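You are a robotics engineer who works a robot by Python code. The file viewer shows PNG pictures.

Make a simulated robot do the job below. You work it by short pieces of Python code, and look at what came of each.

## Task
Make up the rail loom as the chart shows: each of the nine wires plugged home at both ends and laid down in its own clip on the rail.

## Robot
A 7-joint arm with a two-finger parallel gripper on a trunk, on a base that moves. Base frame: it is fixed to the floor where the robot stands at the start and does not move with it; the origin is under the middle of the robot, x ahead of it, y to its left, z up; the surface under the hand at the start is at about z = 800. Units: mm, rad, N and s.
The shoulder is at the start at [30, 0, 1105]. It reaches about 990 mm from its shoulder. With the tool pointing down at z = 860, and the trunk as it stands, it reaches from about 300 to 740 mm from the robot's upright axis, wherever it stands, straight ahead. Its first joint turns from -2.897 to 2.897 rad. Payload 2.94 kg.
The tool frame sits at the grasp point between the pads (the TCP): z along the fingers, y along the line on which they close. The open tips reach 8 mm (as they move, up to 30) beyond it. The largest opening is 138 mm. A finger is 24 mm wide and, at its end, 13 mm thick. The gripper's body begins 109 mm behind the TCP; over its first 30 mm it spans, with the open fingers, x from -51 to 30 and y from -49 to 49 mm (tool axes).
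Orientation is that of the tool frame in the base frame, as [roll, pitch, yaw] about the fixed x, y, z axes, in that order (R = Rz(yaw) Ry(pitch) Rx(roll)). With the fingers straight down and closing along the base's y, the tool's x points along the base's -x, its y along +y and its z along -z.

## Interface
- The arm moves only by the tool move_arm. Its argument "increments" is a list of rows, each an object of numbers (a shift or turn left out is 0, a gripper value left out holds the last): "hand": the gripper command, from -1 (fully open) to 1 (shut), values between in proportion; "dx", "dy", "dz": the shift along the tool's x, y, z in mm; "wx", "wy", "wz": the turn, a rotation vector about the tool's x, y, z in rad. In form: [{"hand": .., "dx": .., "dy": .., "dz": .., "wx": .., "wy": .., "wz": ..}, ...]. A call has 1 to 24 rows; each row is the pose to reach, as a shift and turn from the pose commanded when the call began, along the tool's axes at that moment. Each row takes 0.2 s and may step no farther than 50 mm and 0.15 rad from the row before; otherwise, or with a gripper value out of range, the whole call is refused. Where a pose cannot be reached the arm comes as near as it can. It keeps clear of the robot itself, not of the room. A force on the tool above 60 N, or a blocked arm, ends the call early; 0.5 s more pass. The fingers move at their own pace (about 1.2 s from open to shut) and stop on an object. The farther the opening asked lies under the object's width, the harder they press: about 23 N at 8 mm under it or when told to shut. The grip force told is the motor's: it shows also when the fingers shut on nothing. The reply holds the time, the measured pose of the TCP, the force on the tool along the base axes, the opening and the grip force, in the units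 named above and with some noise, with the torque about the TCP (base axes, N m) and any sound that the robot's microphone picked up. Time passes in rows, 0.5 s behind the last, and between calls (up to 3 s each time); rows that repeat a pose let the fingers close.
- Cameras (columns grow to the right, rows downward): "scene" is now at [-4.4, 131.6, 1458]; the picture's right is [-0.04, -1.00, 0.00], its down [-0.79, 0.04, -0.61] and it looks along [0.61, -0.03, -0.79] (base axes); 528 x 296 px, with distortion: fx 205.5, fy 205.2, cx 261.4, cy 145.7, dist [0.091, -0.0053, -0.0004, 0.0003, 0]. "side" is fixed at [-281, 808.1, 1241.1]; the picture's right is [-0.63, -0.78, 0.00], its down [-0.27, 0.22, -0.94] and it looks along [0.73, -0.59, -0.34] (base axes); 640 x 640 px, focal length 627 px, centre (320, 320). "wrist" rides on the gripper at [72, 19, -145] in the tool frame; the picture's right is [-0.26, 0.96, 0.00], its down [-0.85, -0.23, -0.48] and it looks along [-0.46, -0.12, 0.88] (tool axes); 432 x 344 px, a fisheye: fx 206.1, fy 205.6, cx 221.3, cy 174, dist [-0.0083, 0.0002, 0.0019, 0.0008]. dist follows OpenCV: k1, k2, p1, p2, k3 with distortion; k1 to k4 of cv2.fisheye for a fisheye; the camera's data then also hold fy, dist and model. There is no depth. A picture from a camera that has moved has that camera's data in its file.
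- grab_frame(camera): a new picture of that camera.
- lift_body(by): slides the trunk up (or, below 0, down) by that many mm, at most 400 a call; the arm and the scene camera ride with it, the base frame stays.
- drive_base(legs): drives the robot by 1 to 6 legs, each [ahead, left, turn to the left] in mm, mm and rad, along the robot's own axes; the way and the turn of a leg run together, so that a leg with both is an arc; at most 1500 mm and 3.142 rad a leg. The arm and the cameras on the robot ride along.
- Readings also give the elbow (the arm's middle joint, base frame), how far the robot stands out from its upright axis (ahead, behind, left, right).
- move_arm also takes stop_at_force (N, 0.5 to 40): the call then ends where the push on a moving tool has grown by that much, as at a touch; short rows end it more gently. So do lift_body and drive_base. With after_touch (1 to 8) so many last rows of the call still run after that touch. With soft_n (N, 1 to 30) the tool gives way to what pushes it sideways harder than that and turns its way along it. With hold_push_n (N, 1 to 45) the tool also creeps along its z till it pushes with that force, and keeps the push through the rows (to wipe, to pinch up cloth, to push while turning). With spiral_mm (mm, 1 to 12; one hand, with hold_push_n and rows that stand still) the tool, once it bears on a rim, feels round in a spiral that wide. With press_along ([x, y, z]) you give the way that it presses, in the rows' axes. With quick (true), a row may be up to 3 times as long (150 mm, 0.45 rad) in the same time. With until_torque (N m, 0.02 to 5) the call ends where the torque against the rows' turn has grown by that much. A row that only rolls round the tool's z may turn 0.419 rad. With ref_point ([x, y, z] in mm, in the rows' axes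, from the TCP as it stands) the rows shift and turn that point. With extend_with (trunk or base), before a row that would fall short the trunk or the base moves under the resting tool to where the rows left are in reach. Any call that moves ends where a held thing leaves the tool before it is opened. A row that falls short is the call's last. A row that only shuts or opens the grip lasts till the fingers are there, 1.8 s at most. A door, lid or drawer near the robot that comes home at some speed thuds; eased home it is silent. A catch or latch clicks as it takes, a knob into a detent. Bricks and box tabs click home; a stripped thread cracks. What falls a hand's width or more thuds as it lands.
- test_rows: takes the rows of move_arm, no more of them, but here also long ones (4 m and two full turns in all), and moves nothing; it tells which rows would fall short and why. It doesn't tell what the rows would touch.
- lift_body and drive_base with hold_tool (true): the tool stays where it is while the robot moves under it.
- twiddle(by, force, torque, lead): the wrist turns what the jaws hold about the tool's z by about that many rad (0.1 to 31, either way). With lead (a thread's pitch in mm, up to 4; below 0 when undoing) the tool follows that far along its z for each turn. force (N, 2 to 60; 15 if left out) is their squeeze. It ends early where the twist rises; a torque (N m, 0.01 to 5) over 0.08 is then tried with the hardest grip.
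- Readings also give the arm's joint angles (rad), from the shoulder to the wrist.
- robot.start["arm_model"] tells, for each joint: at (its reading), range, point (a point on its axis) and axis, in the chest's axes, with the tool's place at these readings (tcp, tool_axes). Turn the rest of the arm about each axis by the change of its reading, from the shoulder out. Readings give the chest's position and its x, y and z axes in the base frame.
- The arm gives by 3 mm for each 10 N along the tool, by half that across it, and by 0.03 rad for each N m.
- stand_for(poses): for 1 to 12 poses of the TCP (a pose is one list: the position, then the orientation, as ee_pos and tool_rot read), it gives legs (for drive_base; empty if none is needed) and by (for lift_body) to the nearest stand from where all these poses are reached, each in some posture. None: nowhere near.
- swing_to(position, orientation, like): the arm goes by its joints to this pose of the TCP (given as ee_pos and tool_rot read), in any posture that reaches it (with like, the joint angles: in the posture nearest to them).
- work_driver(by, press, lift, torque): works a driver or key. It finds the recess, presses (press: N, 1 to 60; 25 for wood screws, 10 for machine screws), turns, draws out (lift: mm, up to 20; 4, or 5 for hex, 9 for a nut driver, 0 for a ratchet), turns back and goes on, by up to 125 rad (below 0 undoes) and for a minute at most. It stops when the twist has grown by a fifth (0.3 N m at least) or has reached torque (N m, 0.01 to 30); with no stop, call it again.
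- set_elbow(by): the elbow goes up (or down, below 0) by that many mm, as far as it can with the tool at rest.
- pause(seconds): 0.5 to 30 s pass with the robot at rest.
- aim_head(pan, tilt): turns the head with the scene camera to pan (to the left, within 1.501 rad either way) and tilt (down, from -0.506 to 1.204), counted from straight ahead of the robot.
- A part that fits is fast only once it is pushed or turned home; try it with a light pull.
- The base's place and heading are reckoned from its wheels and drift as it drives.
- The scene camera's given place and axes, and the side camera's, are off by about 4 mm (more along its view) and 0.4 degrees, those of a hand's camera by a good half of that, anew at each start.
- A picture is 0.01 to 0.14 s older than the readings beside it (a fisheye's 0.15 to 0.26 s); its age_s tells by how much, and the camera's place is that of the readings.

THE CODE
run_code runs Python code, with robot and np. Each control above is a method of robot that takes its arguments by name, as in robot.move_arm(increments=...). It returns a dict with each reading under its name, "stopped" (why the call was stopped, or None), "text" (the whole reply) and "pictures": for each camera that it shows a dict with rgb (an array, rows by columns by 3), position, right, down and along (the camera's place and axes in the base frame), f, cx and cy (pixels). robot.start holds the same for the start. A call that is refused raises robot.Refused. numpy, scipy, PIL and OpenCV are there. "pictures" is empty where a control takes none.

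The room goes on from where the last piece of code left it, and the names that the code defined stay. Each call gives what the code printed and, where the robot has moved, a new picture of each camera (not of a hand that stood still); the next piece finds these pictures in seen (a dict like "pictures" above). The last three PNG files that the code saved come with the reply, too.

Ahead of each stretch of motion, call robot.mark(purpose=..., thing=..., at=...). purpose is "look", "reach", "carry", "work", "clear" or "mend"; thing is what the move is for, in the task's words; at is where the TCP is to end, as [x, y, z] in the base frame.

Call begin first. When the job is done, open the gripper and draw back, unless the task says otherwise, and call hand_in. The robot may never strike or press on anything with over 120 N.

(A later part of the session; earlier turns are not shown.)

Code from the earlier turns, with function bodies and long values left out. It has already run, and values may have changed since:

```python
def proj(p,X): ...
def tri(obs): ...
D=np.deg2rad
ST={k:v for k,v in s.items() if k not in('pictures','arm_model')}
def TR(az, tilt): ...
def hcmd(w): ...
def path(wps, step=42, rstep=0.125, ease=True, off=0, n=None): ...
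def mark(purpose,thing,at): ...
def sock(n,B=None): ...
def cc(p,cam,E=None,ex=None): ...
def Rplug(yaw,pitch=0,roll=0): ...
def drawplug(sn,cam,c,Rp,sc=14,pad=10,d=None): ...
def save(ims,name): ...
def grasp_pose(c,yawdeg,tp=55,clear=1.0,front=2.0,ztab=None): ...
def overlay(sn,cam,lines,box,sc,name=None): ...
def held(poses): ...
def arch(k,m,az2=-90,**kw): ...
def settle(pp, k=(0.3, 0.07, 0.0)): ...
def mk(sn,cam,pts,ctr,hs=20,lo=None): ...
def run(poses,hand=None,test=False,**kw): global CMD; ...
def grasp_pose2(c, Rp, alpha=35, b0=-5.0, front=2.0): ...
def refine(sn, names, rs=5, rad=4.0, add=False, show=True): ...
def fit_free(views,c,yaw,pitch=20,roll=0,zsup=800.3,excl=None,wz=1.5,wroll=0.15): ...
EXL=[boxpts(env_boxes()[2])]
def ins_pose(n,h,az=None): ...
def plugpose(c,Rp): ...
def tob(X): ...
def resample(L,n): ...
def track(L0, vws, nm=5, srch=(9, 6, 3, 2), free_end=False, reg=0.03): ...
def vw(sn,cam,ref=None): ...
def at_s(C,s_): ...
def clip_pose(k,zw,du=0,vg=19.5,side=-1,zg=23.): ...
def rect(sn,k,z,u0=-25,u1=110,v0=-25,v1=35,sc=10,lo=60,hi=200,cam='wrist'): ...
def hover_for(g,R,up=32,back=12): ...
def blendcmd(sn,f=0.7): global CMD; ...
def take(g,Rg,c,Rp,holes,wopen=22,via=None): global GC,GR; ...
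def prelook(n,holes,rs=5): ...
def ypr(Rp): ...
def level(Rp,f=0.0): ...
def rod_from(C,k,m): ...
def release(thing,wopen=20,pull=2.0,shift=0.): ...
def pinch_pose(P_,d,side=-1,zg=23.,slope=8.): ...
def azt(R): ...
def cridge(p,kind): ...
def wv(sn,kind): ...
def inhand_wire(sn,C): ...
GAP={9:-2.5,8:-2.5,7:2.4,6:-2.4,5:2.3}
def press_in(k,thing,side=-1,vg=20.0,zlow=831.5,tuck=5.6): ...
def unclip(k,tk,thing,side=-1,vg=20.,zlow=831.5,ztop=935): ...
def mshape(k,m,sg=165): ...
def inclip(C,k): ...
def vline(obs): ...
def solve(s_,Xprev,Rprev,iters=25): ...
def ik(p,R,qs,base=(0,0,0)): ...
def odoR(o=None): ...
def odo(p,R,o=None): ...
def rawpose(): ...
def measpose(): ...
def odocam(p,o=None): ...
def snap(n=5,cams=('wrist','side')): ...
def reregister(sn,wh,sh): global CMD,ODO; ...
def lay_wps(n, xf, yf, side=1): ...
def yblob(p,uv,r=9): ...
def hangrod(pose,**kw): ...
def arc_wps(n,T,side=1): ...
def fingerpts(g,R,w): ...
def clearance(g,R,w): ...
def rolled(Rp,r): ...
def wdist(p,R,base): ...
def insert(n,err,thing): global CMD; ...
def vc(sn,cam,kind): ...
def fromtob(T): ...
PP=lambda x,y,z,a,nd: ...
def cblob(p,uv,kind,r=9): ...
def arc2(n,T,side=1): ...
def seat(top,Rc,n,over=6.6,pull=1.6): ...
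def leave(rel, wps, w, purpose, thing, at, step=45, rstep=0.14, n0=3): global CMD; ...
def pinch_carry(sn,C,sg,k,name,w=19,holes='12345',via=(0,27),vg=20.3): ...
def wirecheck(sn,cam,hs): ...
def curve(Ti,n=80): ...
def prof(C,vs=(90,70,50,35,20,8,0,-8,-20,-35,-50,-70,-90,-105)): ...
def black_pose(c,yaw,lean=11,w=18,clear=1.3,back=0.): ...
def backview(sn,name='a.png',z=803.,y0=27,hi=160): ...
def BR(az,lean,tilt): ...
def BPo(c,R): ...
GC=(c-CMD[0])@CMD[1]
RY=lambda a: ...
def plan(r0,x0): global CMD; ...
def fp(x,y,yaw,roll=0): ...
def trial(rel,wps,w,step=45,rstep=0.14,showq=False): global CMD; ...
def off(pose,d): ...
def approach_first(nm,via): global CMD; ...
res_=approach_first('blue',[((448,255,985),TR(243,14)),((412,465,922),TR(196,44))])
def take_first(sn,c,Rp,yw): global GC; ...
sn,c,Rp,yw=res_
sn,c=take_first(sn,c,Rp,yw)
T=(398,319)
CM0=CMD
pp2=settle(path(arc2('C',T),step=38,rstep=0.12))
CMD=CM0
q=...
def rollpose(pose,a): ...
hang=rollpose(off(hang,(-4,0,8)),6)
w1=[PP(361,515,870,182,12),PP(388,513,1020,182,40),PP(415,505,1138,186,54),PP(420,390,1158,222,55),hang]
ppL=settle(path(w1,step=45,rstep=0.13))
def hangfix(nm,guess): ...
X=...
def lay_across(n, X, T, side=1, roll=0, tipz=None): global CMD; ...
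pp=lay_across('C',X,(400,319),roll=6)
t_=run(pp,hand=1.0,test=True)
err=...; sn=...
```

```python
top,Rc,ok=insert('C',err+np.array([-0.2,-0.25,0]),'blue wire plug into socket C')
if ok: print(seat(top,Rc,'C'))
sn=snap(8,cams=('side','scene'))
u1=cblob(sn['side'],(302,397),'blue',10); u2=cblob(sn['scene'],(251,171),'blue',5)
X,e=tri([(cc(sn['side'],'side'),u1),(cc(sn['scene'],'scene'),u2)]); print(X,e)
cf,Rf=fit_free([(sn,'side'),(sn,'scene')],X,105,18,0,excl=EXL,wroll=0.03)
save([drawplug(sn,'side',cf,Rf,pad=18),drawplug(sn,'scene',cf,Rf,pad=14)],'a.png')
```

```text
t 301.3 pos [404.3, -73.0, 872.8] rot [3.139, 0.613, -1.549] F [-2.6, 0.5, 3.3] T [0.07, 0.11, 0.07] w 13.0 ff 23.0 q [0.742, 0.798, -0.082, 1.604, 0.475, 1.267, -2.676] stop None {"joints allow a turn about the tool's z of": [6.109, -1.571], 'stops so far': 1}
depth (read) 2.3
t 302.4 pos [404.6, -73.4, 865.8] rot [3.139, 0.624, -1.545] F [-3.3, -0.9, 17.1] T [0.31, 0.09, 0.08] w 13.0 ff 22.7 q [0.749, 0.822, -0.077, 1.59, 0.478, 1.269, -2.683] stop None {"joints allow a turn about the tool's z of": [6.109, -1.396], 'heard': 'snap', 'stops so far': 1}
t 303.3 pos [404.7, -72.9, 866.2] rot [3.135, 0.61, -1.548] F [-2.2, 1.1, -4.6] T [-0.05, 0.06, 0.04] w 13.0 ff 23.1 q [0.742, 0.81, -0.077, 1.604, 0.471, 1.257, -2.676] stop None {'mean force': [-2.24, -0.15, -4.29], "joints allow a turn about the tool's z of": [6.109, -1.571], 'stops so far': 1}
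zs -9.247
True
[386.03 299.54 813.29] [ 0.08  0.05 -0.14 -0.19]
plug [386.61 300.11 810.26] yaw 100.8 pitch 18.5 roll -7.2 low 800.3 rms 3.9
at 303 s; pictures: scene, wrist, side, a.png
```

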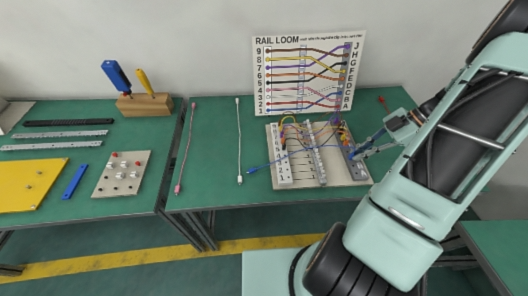

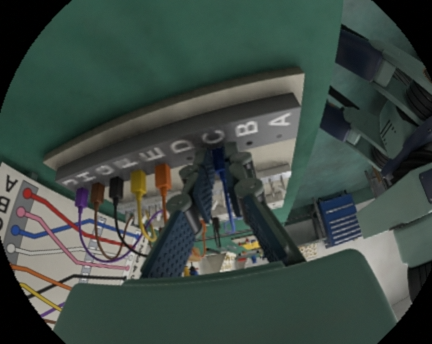

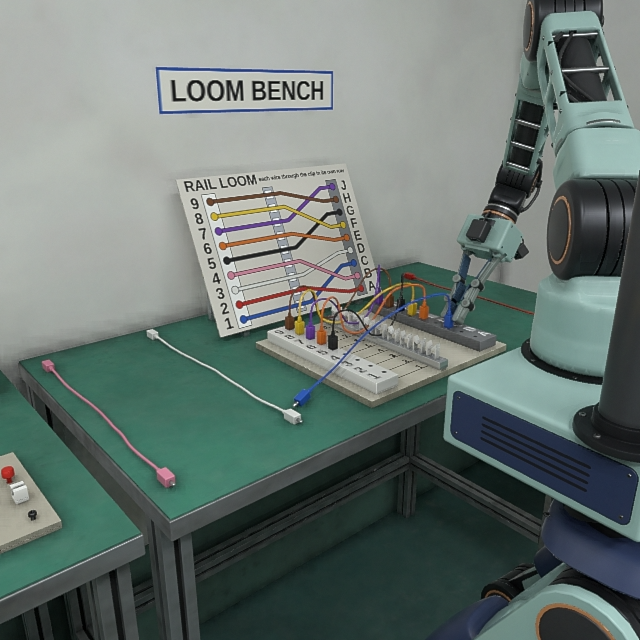

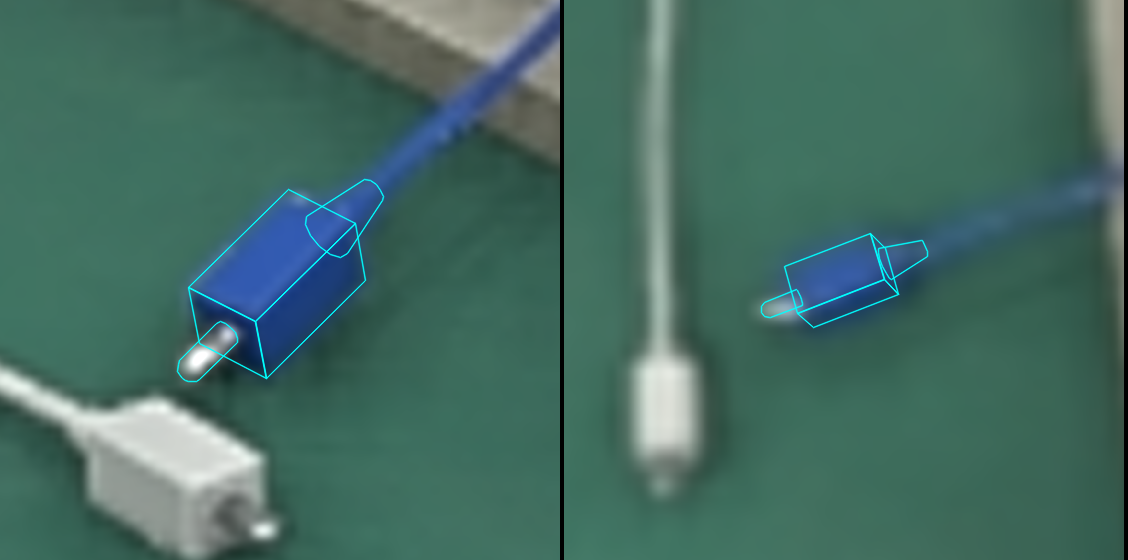

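```python
def to_free(cf,Rf,rel,via,nm,holes,roll=None,b0=-7.0,excl=EXL):
    r_=ypr(Rf)[2]*0.4 if roll is None else roll
    g,Rg=grasp_pose2(cf,rolled(Rf,r_),b0=b0,front=2.4); hv=hover_for(g,Rg,30,12); print(g,fingerpts(g,Rg,24)[:,2].min())
    if not leave(rel,via+[hv],24,'reach','free plug of the %s wire'%nm,g): return None
    sn=snap(8,cams=('wrist','side','scene'))
    if holes: refine(sn,list(holes),rs=4)
    cf2,Rf2=fit_free([(sn,'wrist'),(sn,'side')],cf,*ypr(Rf),excl=excl,wroll=0.03)
    save([drawplug(sn,'wrist',cf2,Rf2,pad=22),drawplug(sn,'side',cf2,Rf2,pad=22)],'a.png'); return sn,cf2,Rf2
rel=release('blue wire plug in C',24,pull=1.5,shift=1.0)
res_=to_free(cf,Rf,rel,[((415,-92,968),TR(-116,-19)),((432,55,995),TR(-185,0)),((408,220,935),TR(-245,22))],'blue','')
```

```text
[388.26 286.35 834.82] 804.012940924606
33 every row is in reach
t 305.4 pos [412.5, -93.3, 952.6] rot [3.124, 0.437, -1.85] F [0.9, -0.5, 0.0] T [0.02, 0.0, 0.01] w 23.9 ff 0.1 q [0.668, 0.55, -0.175, 1.714, 0.489, 1.19, -2.381] stop None {"joints allow a turn about the tool's z of": [5.934, -0.698], 'stops so far': 1}
t 308.5 pos [429.7, 99.6, 988.3] rot [3.1, -0.105, 2.774] F [0.7, 0.0, -0.1] T [0.0, 0.0, 0.01] w 23.9 ff 0.1 q [-0.182, 0.288, -0.433, 1.951, 0.202, 1.037, 0.014] stop None {"joints allow a turn about the tool's z of": [3.84, -3.142], 'stops so far': 1}
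t 310.9 pos [388.9, 280.5, 872.2] rot [3.084, -0.639, 1.809] F [-0.5, 0.1, 1.4] T [0.06, -0.01, 0.0] w 23.9 ff 0.1 q [-0.117, 0.538, -0.253, 2.206, 1.018, 0.925, 0.389] stop None {'mean force': [-0.16, -0.15, -0.19], "joints allow a turn about the tool's z of": [2.793, -5.236], 'stops so far': 1}
plug [386.98 299.56 809.97] yaw 101.1 pitch 17.7 roll -4.8 low 800.4 rms 4.1
at 311 s; pictures: scene, wrist, side, a.png
```

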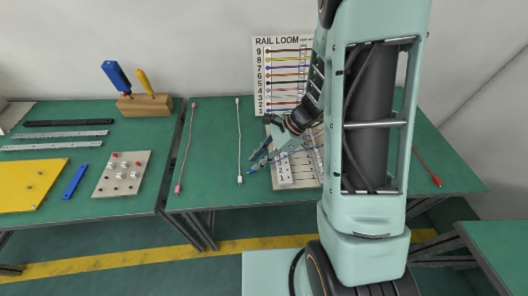

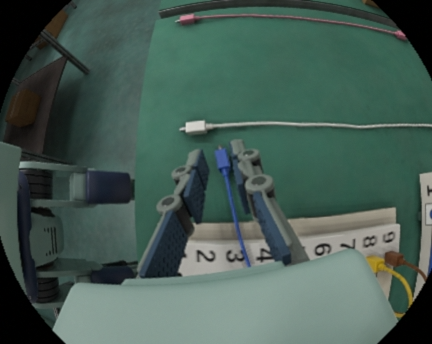

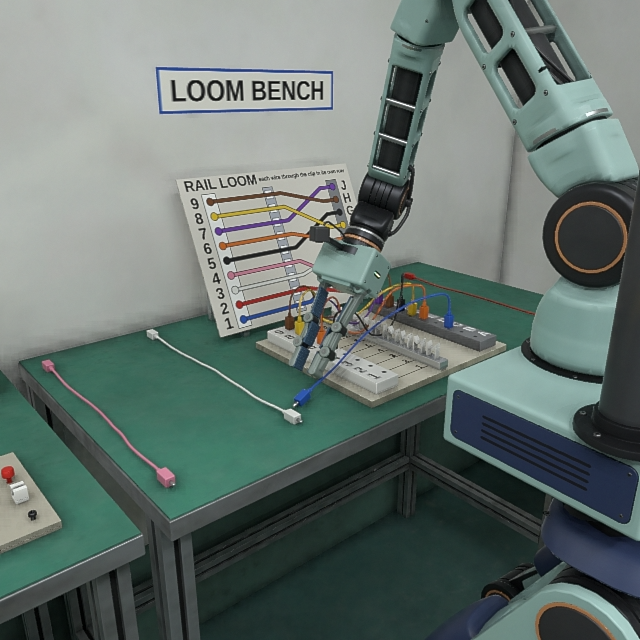

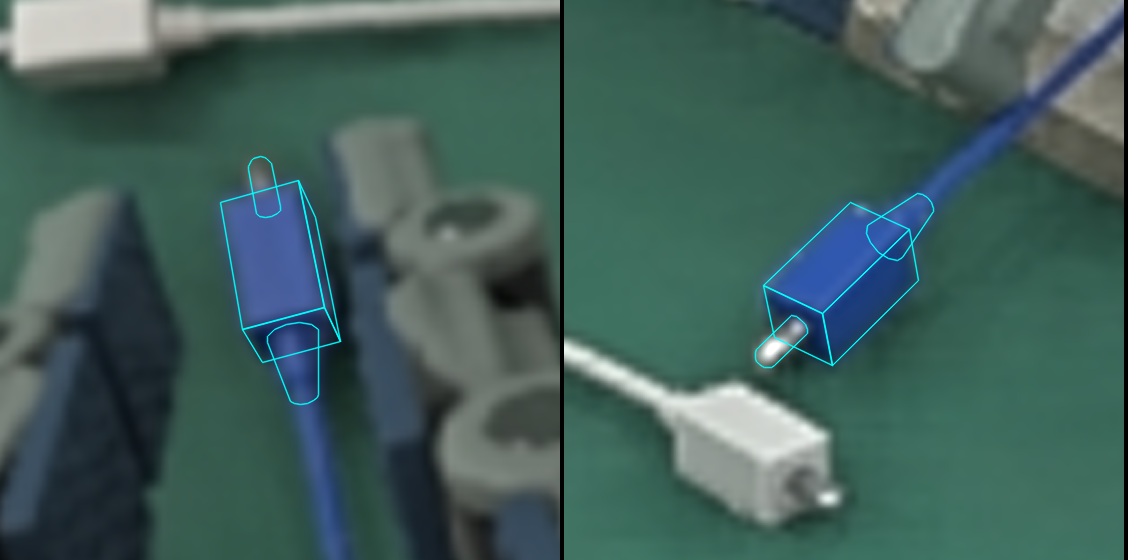

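```python
def take_free(sn,cf,Rf,roll=None,b0=-7.0):
    global GC
    print('read-cmd',sn['pose'][0]-CMD[0]); blendcmd(sn); c=cf+(CMD[0]-sn['pose'][0])*[1,1,0]
    Rp=rolled(Rf,ypr(Rf)[2]*0.4 if roll is None else roll)
    g,Rg=grasp_pose2(c,Rp,b0=b0,front=2.4)
    s=take(g,Rg,c,Rp,None,wopen=24); GC[1]=0.2
    ch,Rh=held([s['pose']])[0]
    save([drawplug(s,'wrist',ch,Rh,pad=14),drawplug(s,'side',ch,Rh,pad=20)],'b.png'); return s
sn,cf,Rf=res_
sn=take_free(sn,cf,Rf)
if 12<ST['width']<14.5:
    wps=[plugpose((384,290,848),Rplug(D(100),D(30),0)),plugpose((360,238,895),Rplug(D(95),D(60),0)),ins_pose(1,38),ins_pose(1,14.5)]
    pp=settle(path(wps,step=35,rstep=0.12))
    t_=run(pp,hand=1.0,test=True); print(len(pp),t_)
    if t_.startswith('every'):
        mark('carry','blue wire plug to socket 1',wps[-1][0])
        r=run(pp,hand=1.0)
        if not r['stopped']: sn,err=prelook(1,list('1234'))
```

```text
read-cmd [ 0.6  -1.01 -2.25]
t 312.6 pos [389.8, 288.7, 836.3] rot [3.1, -0.655, 1.801] F [1.1, 0.8, 0.0] T [0.03, 0.0, -0.01] w 13.3 ff 22.9 q [-0.096, 0.648, -0.209, 2.185, 1.091, 0.887, 0.312] stop None {"joints allow a turn about the tool's z of": [2.793, -5.236], 'stops so far': 1}
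pose-cmd [1.85 0.6  1.94]
GC [-4.51 -1.41 28.92] alpha 34.87745756772021
15 every row is in reach
t 315.8 pos [338.1, 198.4, 880.3] rot [3.138, 0.608, 1.591] F [-0.5, 0.5, -0.4] T [0.01, -0.02, 0.01] w 13.3 ff 23.2 q [-1.206, 0.579, -0.723, 2.281, -0.241, 0.724, 2.267] stop None {"joints allow a turn about the tool's z of": [2.094, -5.934], 'stops so far': 1}
holes [('1', [-0.9, -0.5]), ('2', [-0.9, -0.5]), ('3', [-0.7, -0.5]), ('4', [-0.5, -0.5])]
pose corr [ 0.69 -0.74  0.24 -0.32  0.18  0.06]
tip-sock seen [-0.89  0.09  5.54] cmd [0.  0.  4.5] read [-1.58  0.84  5.3 ]
at 316 s; pictures: scene, wrist, side, b.png, a.png
```

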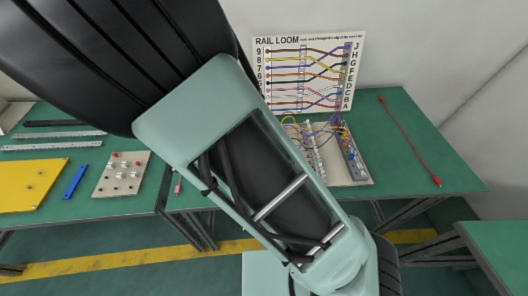

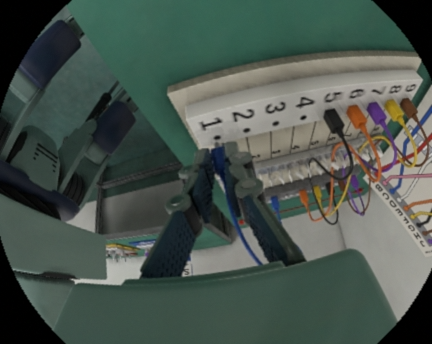

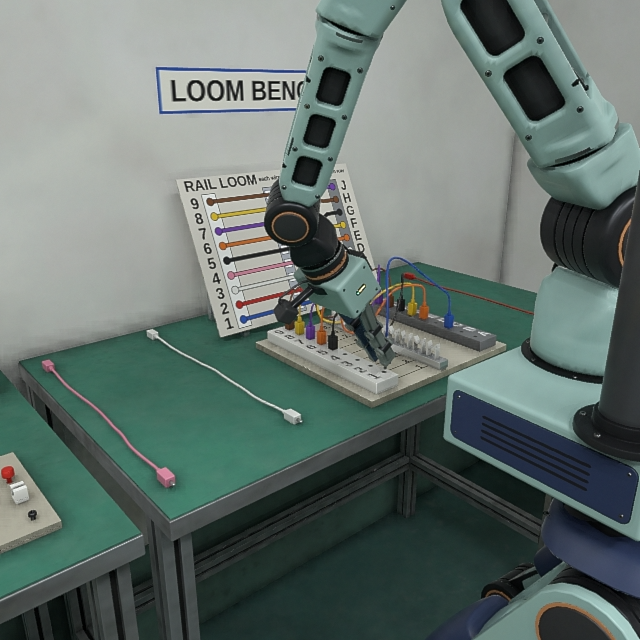

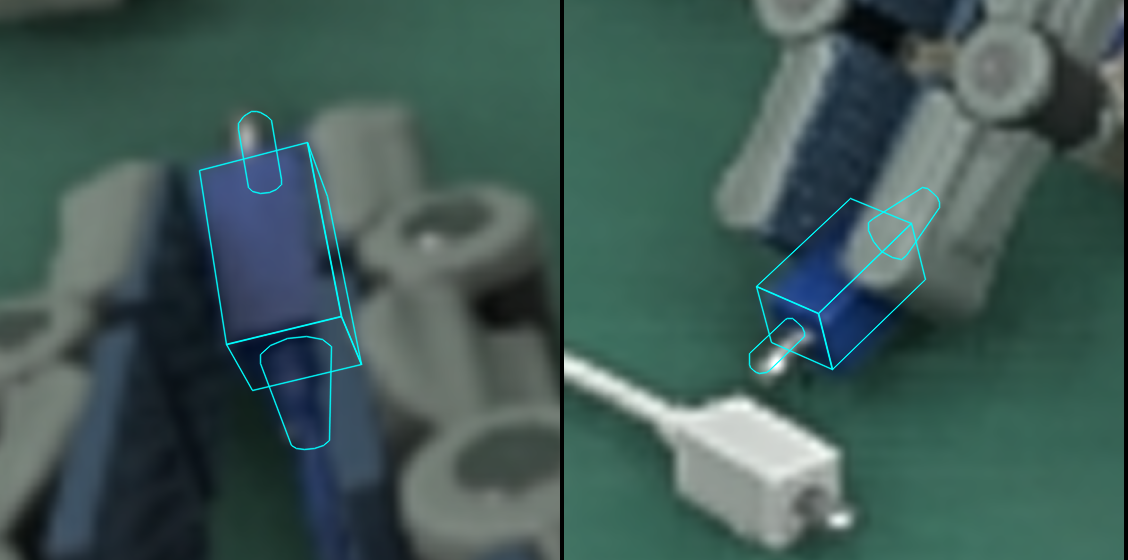

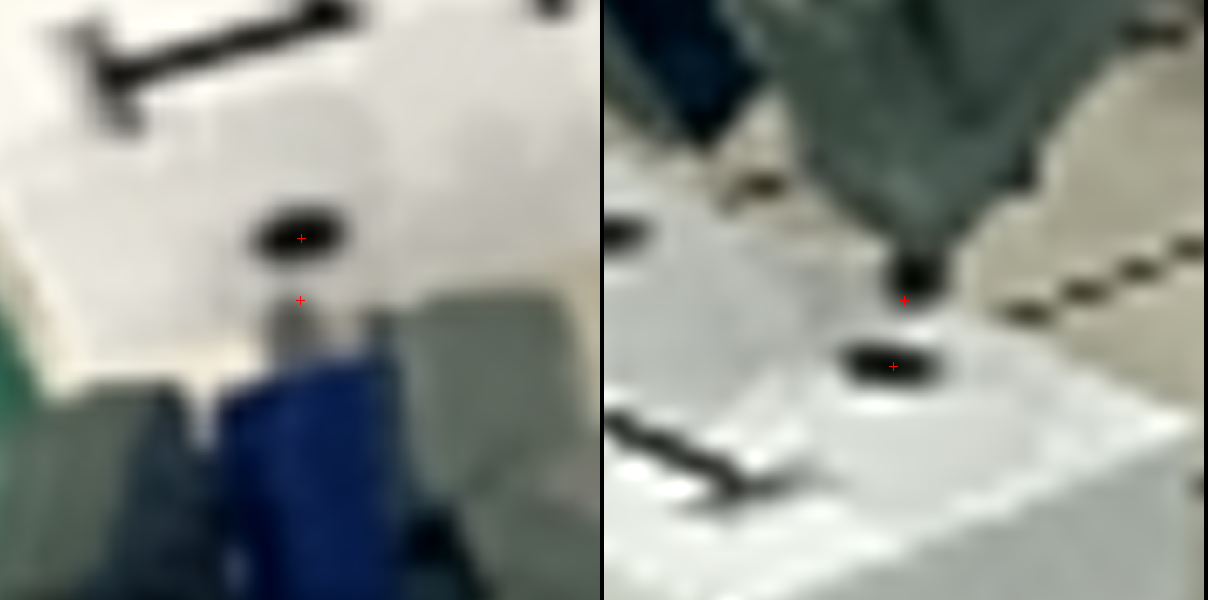

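```python
top,Rc,ok=insert(1,err+np.array([-0.3,-0.95,0]),'blue wire plug into socket 1')
if ok: print(seat(top,Rc,1))
sn=snap(8,cams=('wrist','side','scene')); refine(sn,list('234'))
A1=resample(arch(1,'C').nodes(),60)[0]
vs=[vw(sn,'side'),wv(sn,'blue')]
Cb=track(A1,[vc(sn,'side','blue'),wv(sn,'blue')],nm=4,srch=(14,10,7,5,3,2),reg=0.05)
save([overlay(sn,'side',[Cb],(330,230,480,380),4),overlay(sn,'wrist',[Cb],(170,140,320,290),4)],'a.png')
for s_ in (100,140,150,160,170,180,200,250,300,350): P,d=at_s(Cb,s_); print(s_,tob(P),d)
```

```text
t 317.0 pos [340.2, 198.7, 871.7] rot [3.14, 0.61, 1.594] F [0.4, 0.3, 3.8] T [-0.1, -0.01, 0.03] w 13.3 ff 22.6 q [-1.192, 0.609, -0.709, 2.272, -0.229, 0.705, 2.265] stop None {"joints allow a turn about the tool's z of": [1.92, -5.934], 'stops so far': 1}
depth (read) 3.1
t 318.1 pos [338.4, 198.4, 864.6] rot [3.139, 0.625, 1.591] F [0.3, -0.2, 25.8] T [-0.46, -0.07, -0.05] w 13.3 ff 22.2 q [-1.192, 0.641, -0.698, 2.265, -0.222, 0.698, 2.276] stop None {"joints allow a turn about the tool's z of": [1.92, -6.109], 'heard': 'snap', 'stops so far': 1}
t 319.0 pos [339.6, 198.8, 865.6] rot [3.141, 0.603, 1.594] F [0.3, -1.1, -6.4] T [0.09, 0.04, -0.03] w 13.3 ff 22.6 q [-1.185, 0.618, -0.702, 2.278, -0.222, 0.686, 2.262] stop None {'mean force': [-0.23, -0.95, -5.28], "joints allow a turn about the tool's z of": [1.92, -5.934], 'stops so far': 1}
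zs -8.7
True
holes [('2', [-0.8, -0.4]), ('3', [-0.4, -0.6]), ('4', [-0.3, -0.6])]
pose corr [ 0.49 -0.8   0.13 -0.22 -0.37 -0.55]
length 393 top 983, med res 0.05
100 [ 17.46  98.41 950.54] [ 0.47 -0.39  0.8 ]
140 [ 38.07  75.95 975.82] [ 0.54 -0.72  0.43]
150 [ 43.19  68.23 979.57] [ 0.51 -0.8   0.31]
160 [ 47.88  59.75 982.03] [ 0.46 -0.87  0.18]
170 [ 51.89  50.67 983.1 ] [ 0.38 -0.92  0.04]
180 [ 55.04  41.19 982.76] [ 0.29 -0.95 -0.1 ]
200 [ 58.3   22.07 978.18] [ 0.08 -0.94 -0.34]
250 [ 52.34 -20.26 952.94] [-0.2  -0.78 -0.59]
300 [ 46.15 -60.43 924.11] [ 0.05 -0.84 -0.54]
350 [  53.94 -100.31  895.3 ] [ 0.24 -0.67 -0.7 ]
at 319 s; pictures: scene, wrist, side, a.png
```

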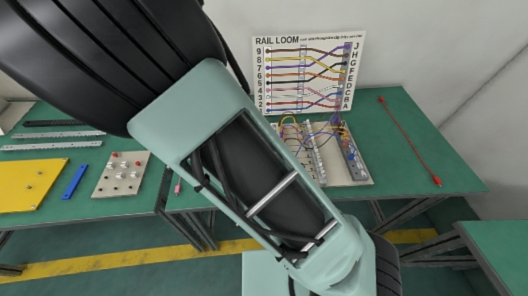

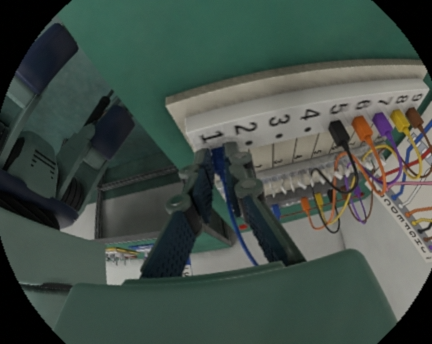

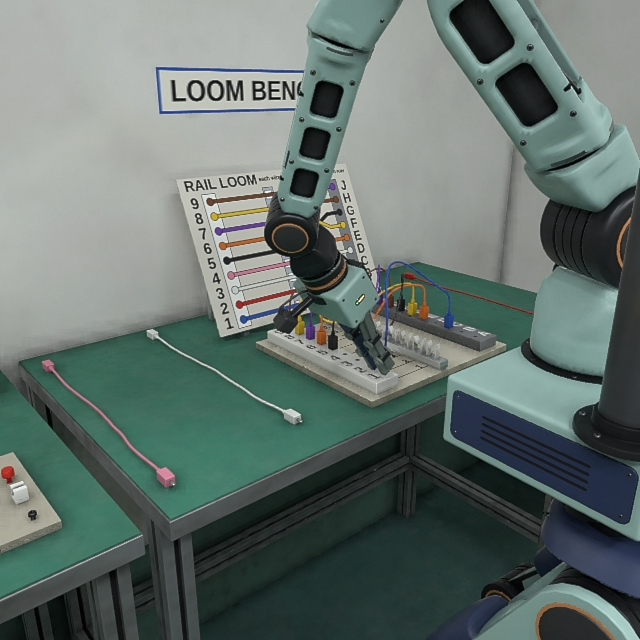

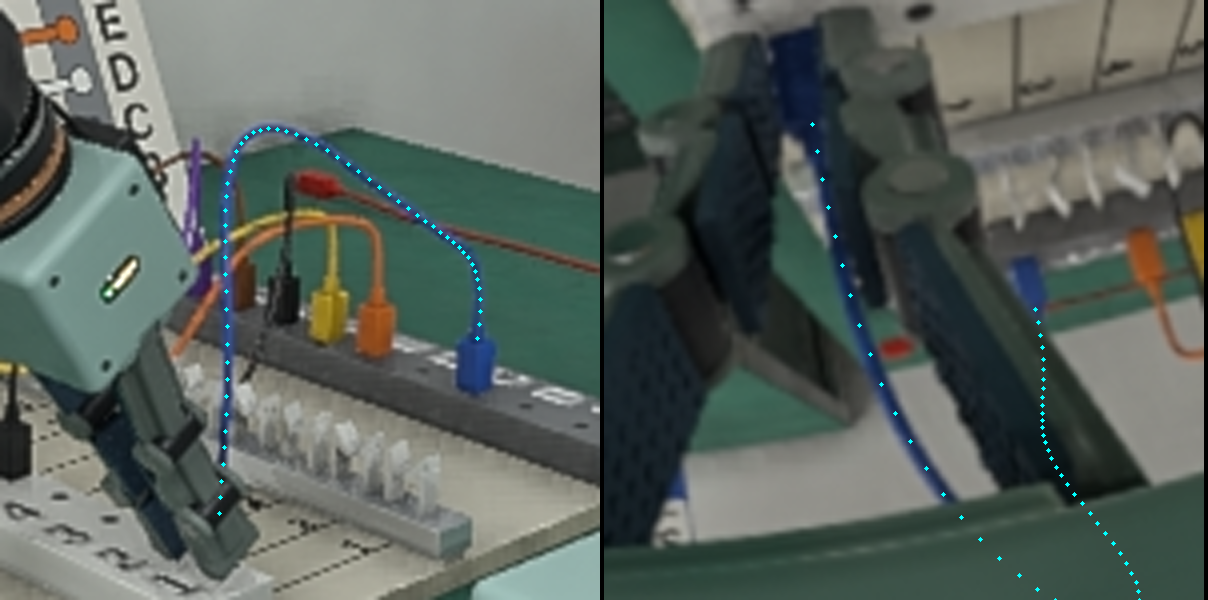

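```python
SG=163
P,d=at_s(Cb,SG); d=np.array([0.33,-0.93,0.12]); d/=np.linalg.norm(d); gp,Rp_=pinch_pose(P,d); hvp=(gp+[0,0,30],Rp_); print(gp)
rel=release('blue wire plug in socket 1',21,pull=1.6)
via=[((355,225,990),TR(135,-22)),((388,180,1045),TR(215,-3))]
rows=trial(rel,via+[hvp],21,showq=True)
print('clearance',min(np.min(np.linalg.norm(fingerpts(p,R,22)[:,None]-Cb[None],axis=2)) for p,R,_ in rows[5:]))
```

```text
[ 389.84  124.15 1004.72]
[-1.18  0.63 -0.7   2.27 -0.22  0.68  2.26] 0.0 | [-1.23  0.51 -0.71  2.23 -0.27  0.84  2.29] 0.0 | [-1.28  0.13 -0.72  2.36 -0.54  0.81  2.04] 0.0 | [-1.21 -0.15 -0.73  2.4  -0.58  0.79  1.43] 0.0 | [-1.06 -0.19 -0.76  2.3  -0.34  0.83  0.52] 0.0 | [-0.88 -0.07 -0.8   2.15 -0.04  0.97 -0.42] 0.0 | [-0.86 -0.   -0.8   2.1  -0.08  1.03 -0.94] 0.0 | [-0.89 -0.01 -0.8   2.13 -0.23  1.   -1.36] 0.0 | [-0.9  -0.04 -0.8   2.19 -0.35  0.95 -1.61] 0.0 | [-0.9  -0.04 -0.8   2.19 -0.35  0.95 -1.61] 0.0 | 
35 would fall short: row 16, 17, 18 (row 16: joint 6, 7 at its end (1 is at the shoulder); short by 1.0 mm and 0.157 rad; another posture of the arm reaches the last pose; with extend_with the robot looks for a place from which the rows are in reach)
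clearance 23.435093607926554
at 319 s; pictures: scene, wrist, side
```

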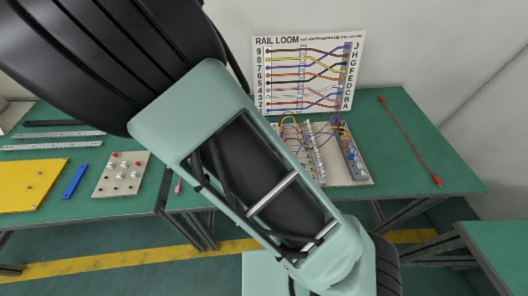

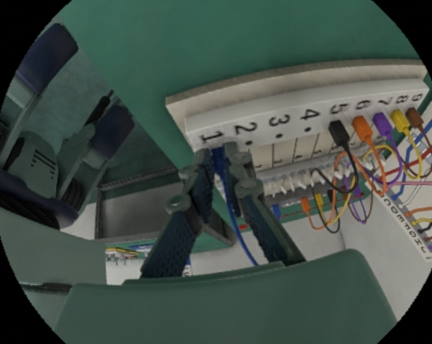

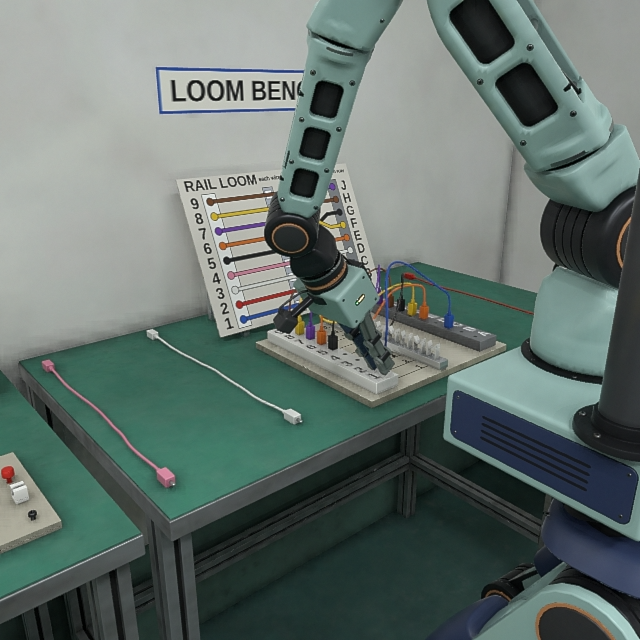

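```python
SG=206
P,d=at_s(Cb,SG); print(tob(P),d); d=np.array([0.1,-0.92,-0.37]); d/=np.linalg.norm(d); gp,Rp_=pinch_pose(P,d,side=1); hvp=(gp-Rp_[:,2]*32,RY(5)@Rp_); print(gp,Rp_.round(2))
via=[((352,222,985),RY(7)@TR(92,-24)),((385,150,1048),RY(13)@TR(94,3))]
rows=trial(rel,via+[hvp],21,showq=True)
print('clearance',min(np.min(np.linalg.norm(fingerpts(p,R,22)[:,None]-Cb[None],axis=2)) for p,R,_ in rows[5:]))
trial(rel,via+[hvp,(gp,Rp_),clip_pose(1,925,du=12,vg=27,side=1),clip_pose(1,831,side=1)],21);
```

```text
[ 58.48  16.51 975.95] [ 0.02 -0.92 -0.4 ]
[403.3   66.84 995.91] [[-0.09  0.99 -0.05]
 [ 0.86  0.11  0.49]
 [ 0.5   0.   -0.87]]
[-1.18  0.63 -0.7   2.27 -0.22  0.68  2.26] 0.0 | [-1.23  0.51 -0.71  2.23 -0.27  0.84  2.29] 0.0 | [-0.93  0.17 -0.74  2.04 -0.06  1.17  1.72] 0.0 | [-0.31  0.32 -0.78  1.86  0.43  1.39  0.86] 0.0 | [-0.06  0.49 -0.78  1.79  0.62  1.52  0.56] 0.0 | [-0.06  0.49 -0.78  1.79  0.62  1.52  0.56] 0.0 | 
18 every row is in reach
clearance 27.108936501430517
25 every row is in reach
at 319 s; pictures: scene, wrist, side
```

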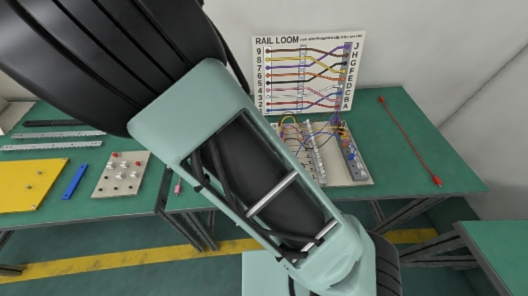

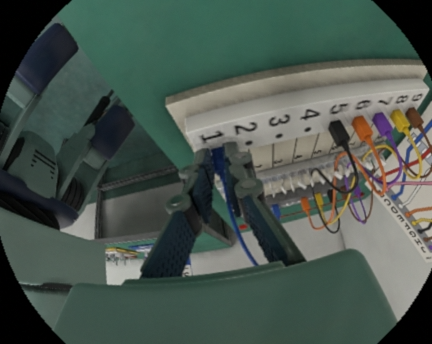

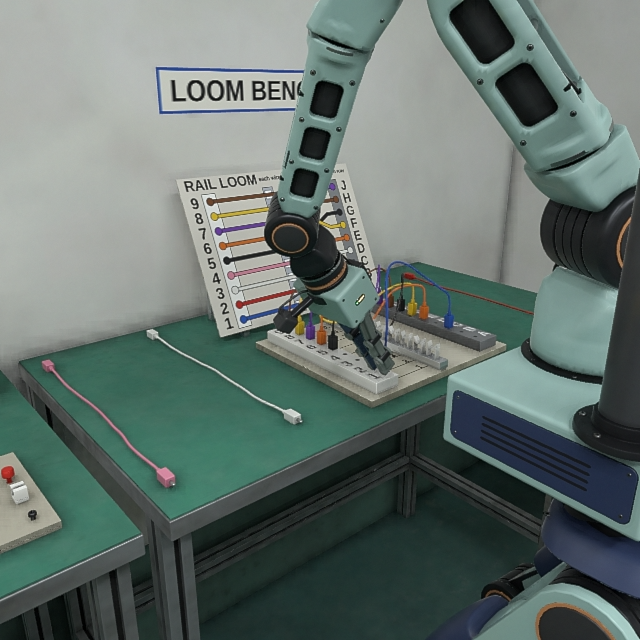

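```python
rel=release('blue wire plug in socket 1',21,pull=1.6)
ok=leave(rel,via+[hvp],21,'reach','blue wire, near its middle',gp,step=42)
if ok:
    sn=snap(8,cams=('wrist','side','scene')); refine(sn,list('234'),rs=4)
    vs=[vc(sn,'side','blue'),wv(sn,'blue')]
    Cb2=track(Cb,vs,nm=6,srch=(14,10,7,5,3,2))
    save([overlay(sn,'side',[Cb2],(330,230,480,380),4),overlay(sn,'wrist',[Cb2],(120,20,340,290),3)],'a.png')
    for s_ in (100,160,180,200,210,230,300): P,d=at_s(Cb2,s_); print(s_,tob(P),d)
```

```text
18 every row is in reach
t 321.2 pos [353.8, 222.7, 998.9] rot [-2.994, 0.336, 1.663] F [-0.2, 0.3, -0.9] T [0.01, 0.06, 0.03] w 21.1 ff 0.0 q [-1.094, 0.229, -0.759, 2.094, -0.143, 1.112, 1.913] stop None {"joints allow a turn about the tool's z of": [2.443, -5.061], 'stops so far': 1}
t 323.4 pos [404.0, 54.1, 1023.0] rot [-3.04, -0.528, 1.631] F [1.1, 0.5, -0.9] T [0.02, -0.01, 0.0] w 21.1 ff 0.1 q [-0.086, 0.487, -0.796, 1.791, 0.621, 1.525, 0.552] stop None {'mean force': [-0.09, 0.15, -0.3], "joints allow a turn about the tool's z of": [2.793, -3.84], 'stops so far': 1}
holes [('2', [0.3, -0.1]), ('3', [0.3, -0.0]), ('4', [0.2, 0.0])]
pose corr [-0.31 -0.05  0.15  0.08  0.45  0.42]
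length 392 top 981, med res 0.12
100 [ 18.61  97.16 950.28] [ 0.47 -0.41  0.78]
160 [ 50.86  58.07 979.62] [ 0.51 -0.84  0.18]
180 [ 59.1   39.96 980.93] [ 0.35 -0.94 -0.05]
200 [ 63.63  20.84 977.6 ] [ 0.15 -0.95 -0.28]
210 [ 64.49  11.43 974.32] [ 0.07 -0.92 -0.37]
230 [ 64.48  -6.44 965.39] [-0.01 -0.86 -0.51]
300 [ 64.84 -65.21 927.45] [ 0.05 -0.85 -0.52]
at 323 s; pictures: scene, wrist, side, a.png
```

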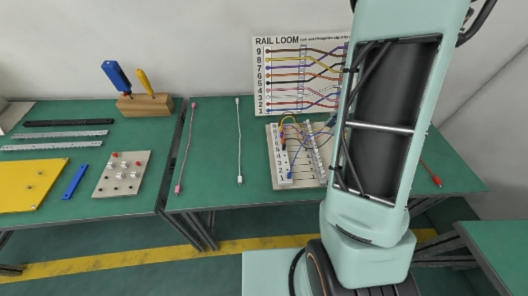

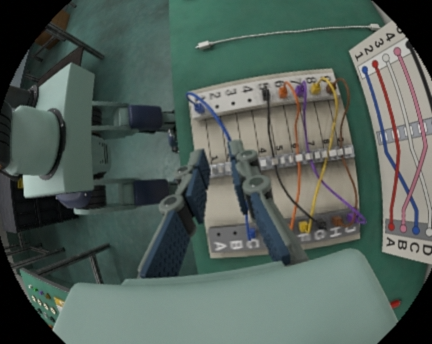

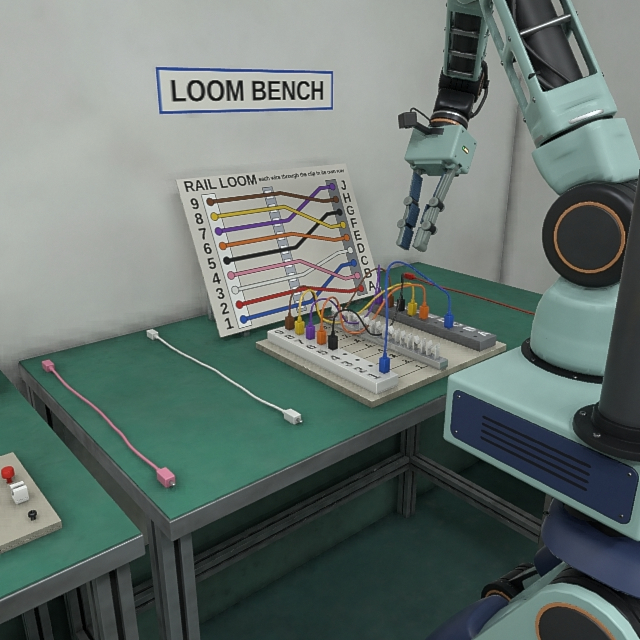

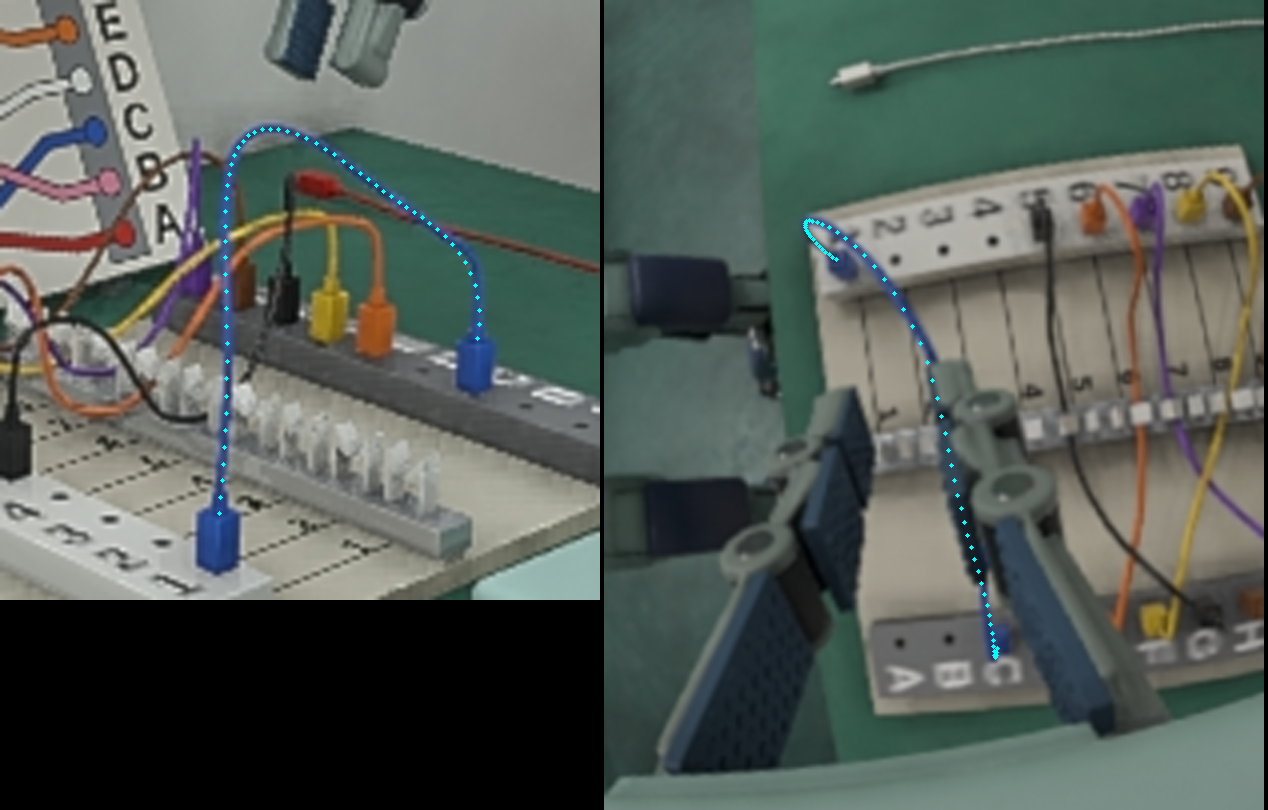

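```python
def pinch_carry(sn,C,sg,k,name,w=19,holes='12345',via=(0,27),vg=20.3,side=-1):
    blendcmd(sn)
    P,d=at_s(C,sg); gp,Rp_=pinch_pose(P,d,side=side)
    pp=settle(path([(gp-Rp_[:,2]*13,Rp_),(gp,Rp_)],step=16),(0.2,0.0))
    run([(p,R,hcmd(w)) for p,R in pp]+[(gp,Rp_,1.0)])
    if not 1.0<ST['width']<5: print('no wire'); return None
    w1=clip_pose(k,925,du=GAP[k]+via[0],vg=via[1],side=side); w2=clip_pose(k,858,du=GAP[k],vg=vg,side=side)
    pp=settle(path([w1,w2],step=26,rstep=0.12))
    mark('carry','%s wire to clip %d'%(name,k),w2[0])
    run(pp,hand=1.0)
    sn=snap(8,cams=('wrist','side','scene')); refine(sn,list(holes),rs=4,rad=3)
    print('pose-cmd',tob(sn['pose'][0])-tob(CMD[0]))
    save([rect(sn,k,850,u0=-45,u1=50,v0=-35 if side>0 else -25,v1=25 if side>0 else 35),wirecheck(sn,'side',24)],'a.png'); return sn
sn=pinch_carry(sn,Cb2,205,1,'blue',w=21,holes='234AB',via=(18,12),side=1)
```

```text
t 325.2 pos [407.6, 69.4, 998.3] rot [-3.139, -0.477, 1.68] F [0.6, 0.1, 1.0] T [-0.01, -0.01, 0.0] w 2.7 ff 22.9 q [-0.138, 0.438, -0.785, 1.913, 0.66, 1.347, 0.511] stop None {"joints allow a turn about the tool's z of": [2.967, -3.665], 'stops so far': 1}
t 327.5 pos [345.5, 43.0, 881.4] rot [3.137, 0.0, 1.6] F [-0.2, 0.3, 1.5] T [-0.02, 0.01, 0.02] w 2.7 ff 23.2 q [-0.38, 0.386, -0.82, 2.349, 0.527, 0.583, 0.686] stop None {"joints allow a turn about the tool's z of": [2.967, -5.236], 'stops so far': 1}
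holes []
pose-cmd [0.06 0.65 0.4 ]
at 327 s; pictures: scene, wrist, side, a.png
```

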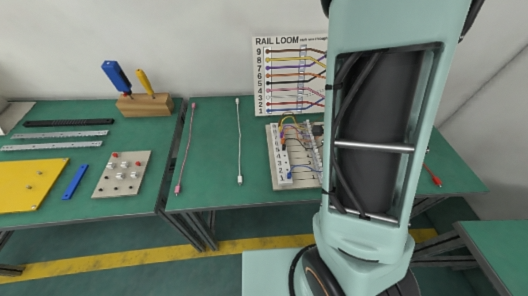

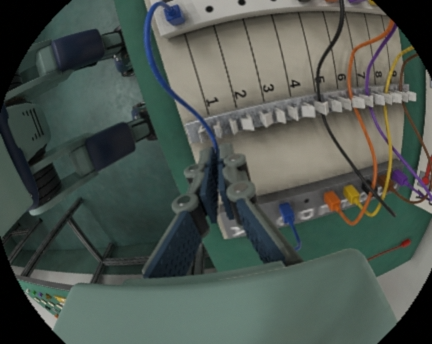

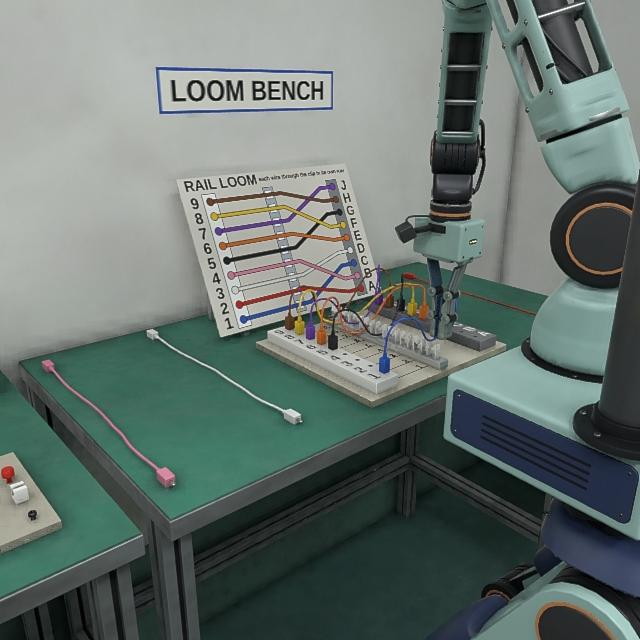

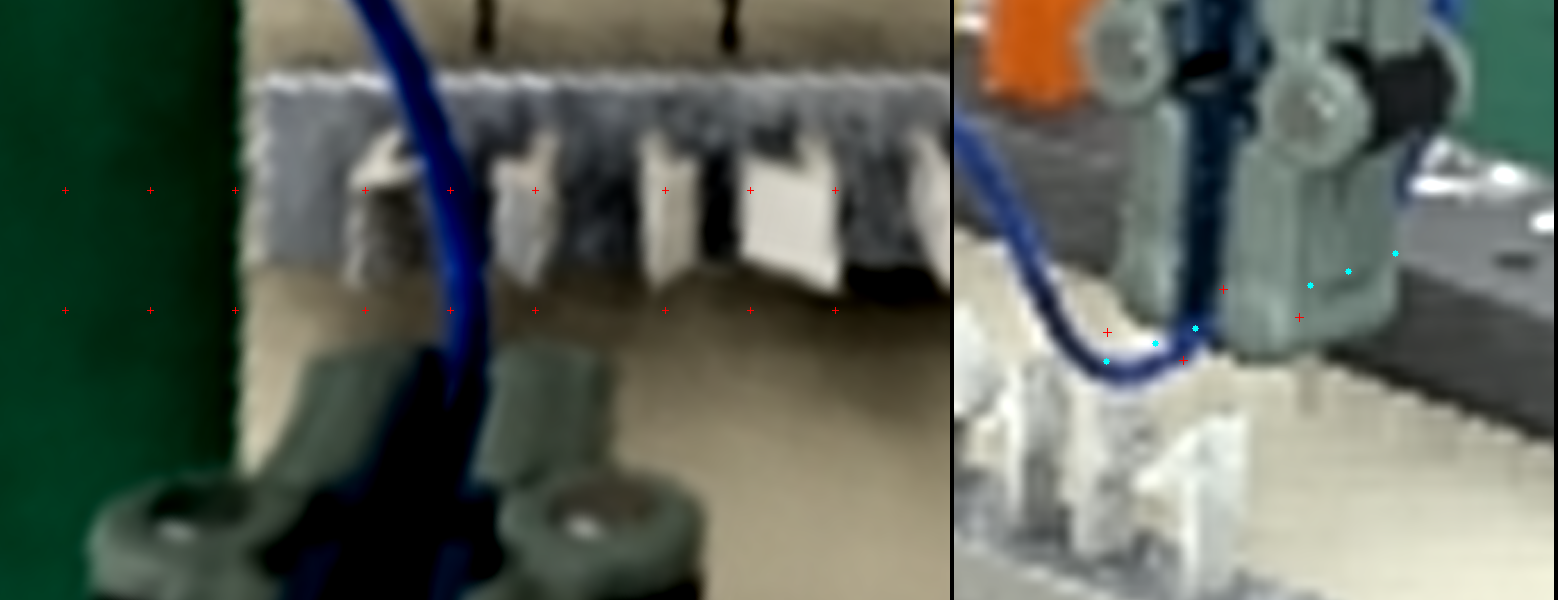

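```python
refine(sn,list('23D'),rs=4,rad=4.5); print('pose-cmd',tob(sn['pose'][0])-tob(CMD[0]))
blendcmd(sn,0.6)
sn,tk=press_in(1,'blue wire into clip 1',side=1,vg=20.3,zlow=831.5,tuck=5.0)
refine(sn,list('D'),rs=4,rad=3)
save([rect(sn,1,840,u0=-45,u1=50,v0=-35,v1=25),wirecheck(sn,'side',30)],'a.png')
```

```text
holes [('D', [-1.0, -1.2])]
pose corr [ 0.72 -0.98  1.09 -1.15 -1.03 -0.16]
pose-cmd [ 0.75 -0.35  1.49]
t 330.0 pos [337.2, 42.6, 853.9] rot [-3.138, -0.002, 1.589] F [-0.4, -0.4, 0.6] T [0.05, -0.04, -0.01] w 2.7 ff 22.8 q [-0.295, 0.443, -0.731, 2.375, 0.623, 0.513, 0.604] stop None {'mean force': [0.36, 0.14, 0.15], "joints allow a turn about the tool's z of": [2.967, -5.236], 'stops so far': 1}
holes [('D', [-1.5, -0.1])]
pose corr [ 1.35 -0.03  0.65 -0.47 -0.72  0.94]
at 330 s; pictures: scene, wrist, side, a.png
```

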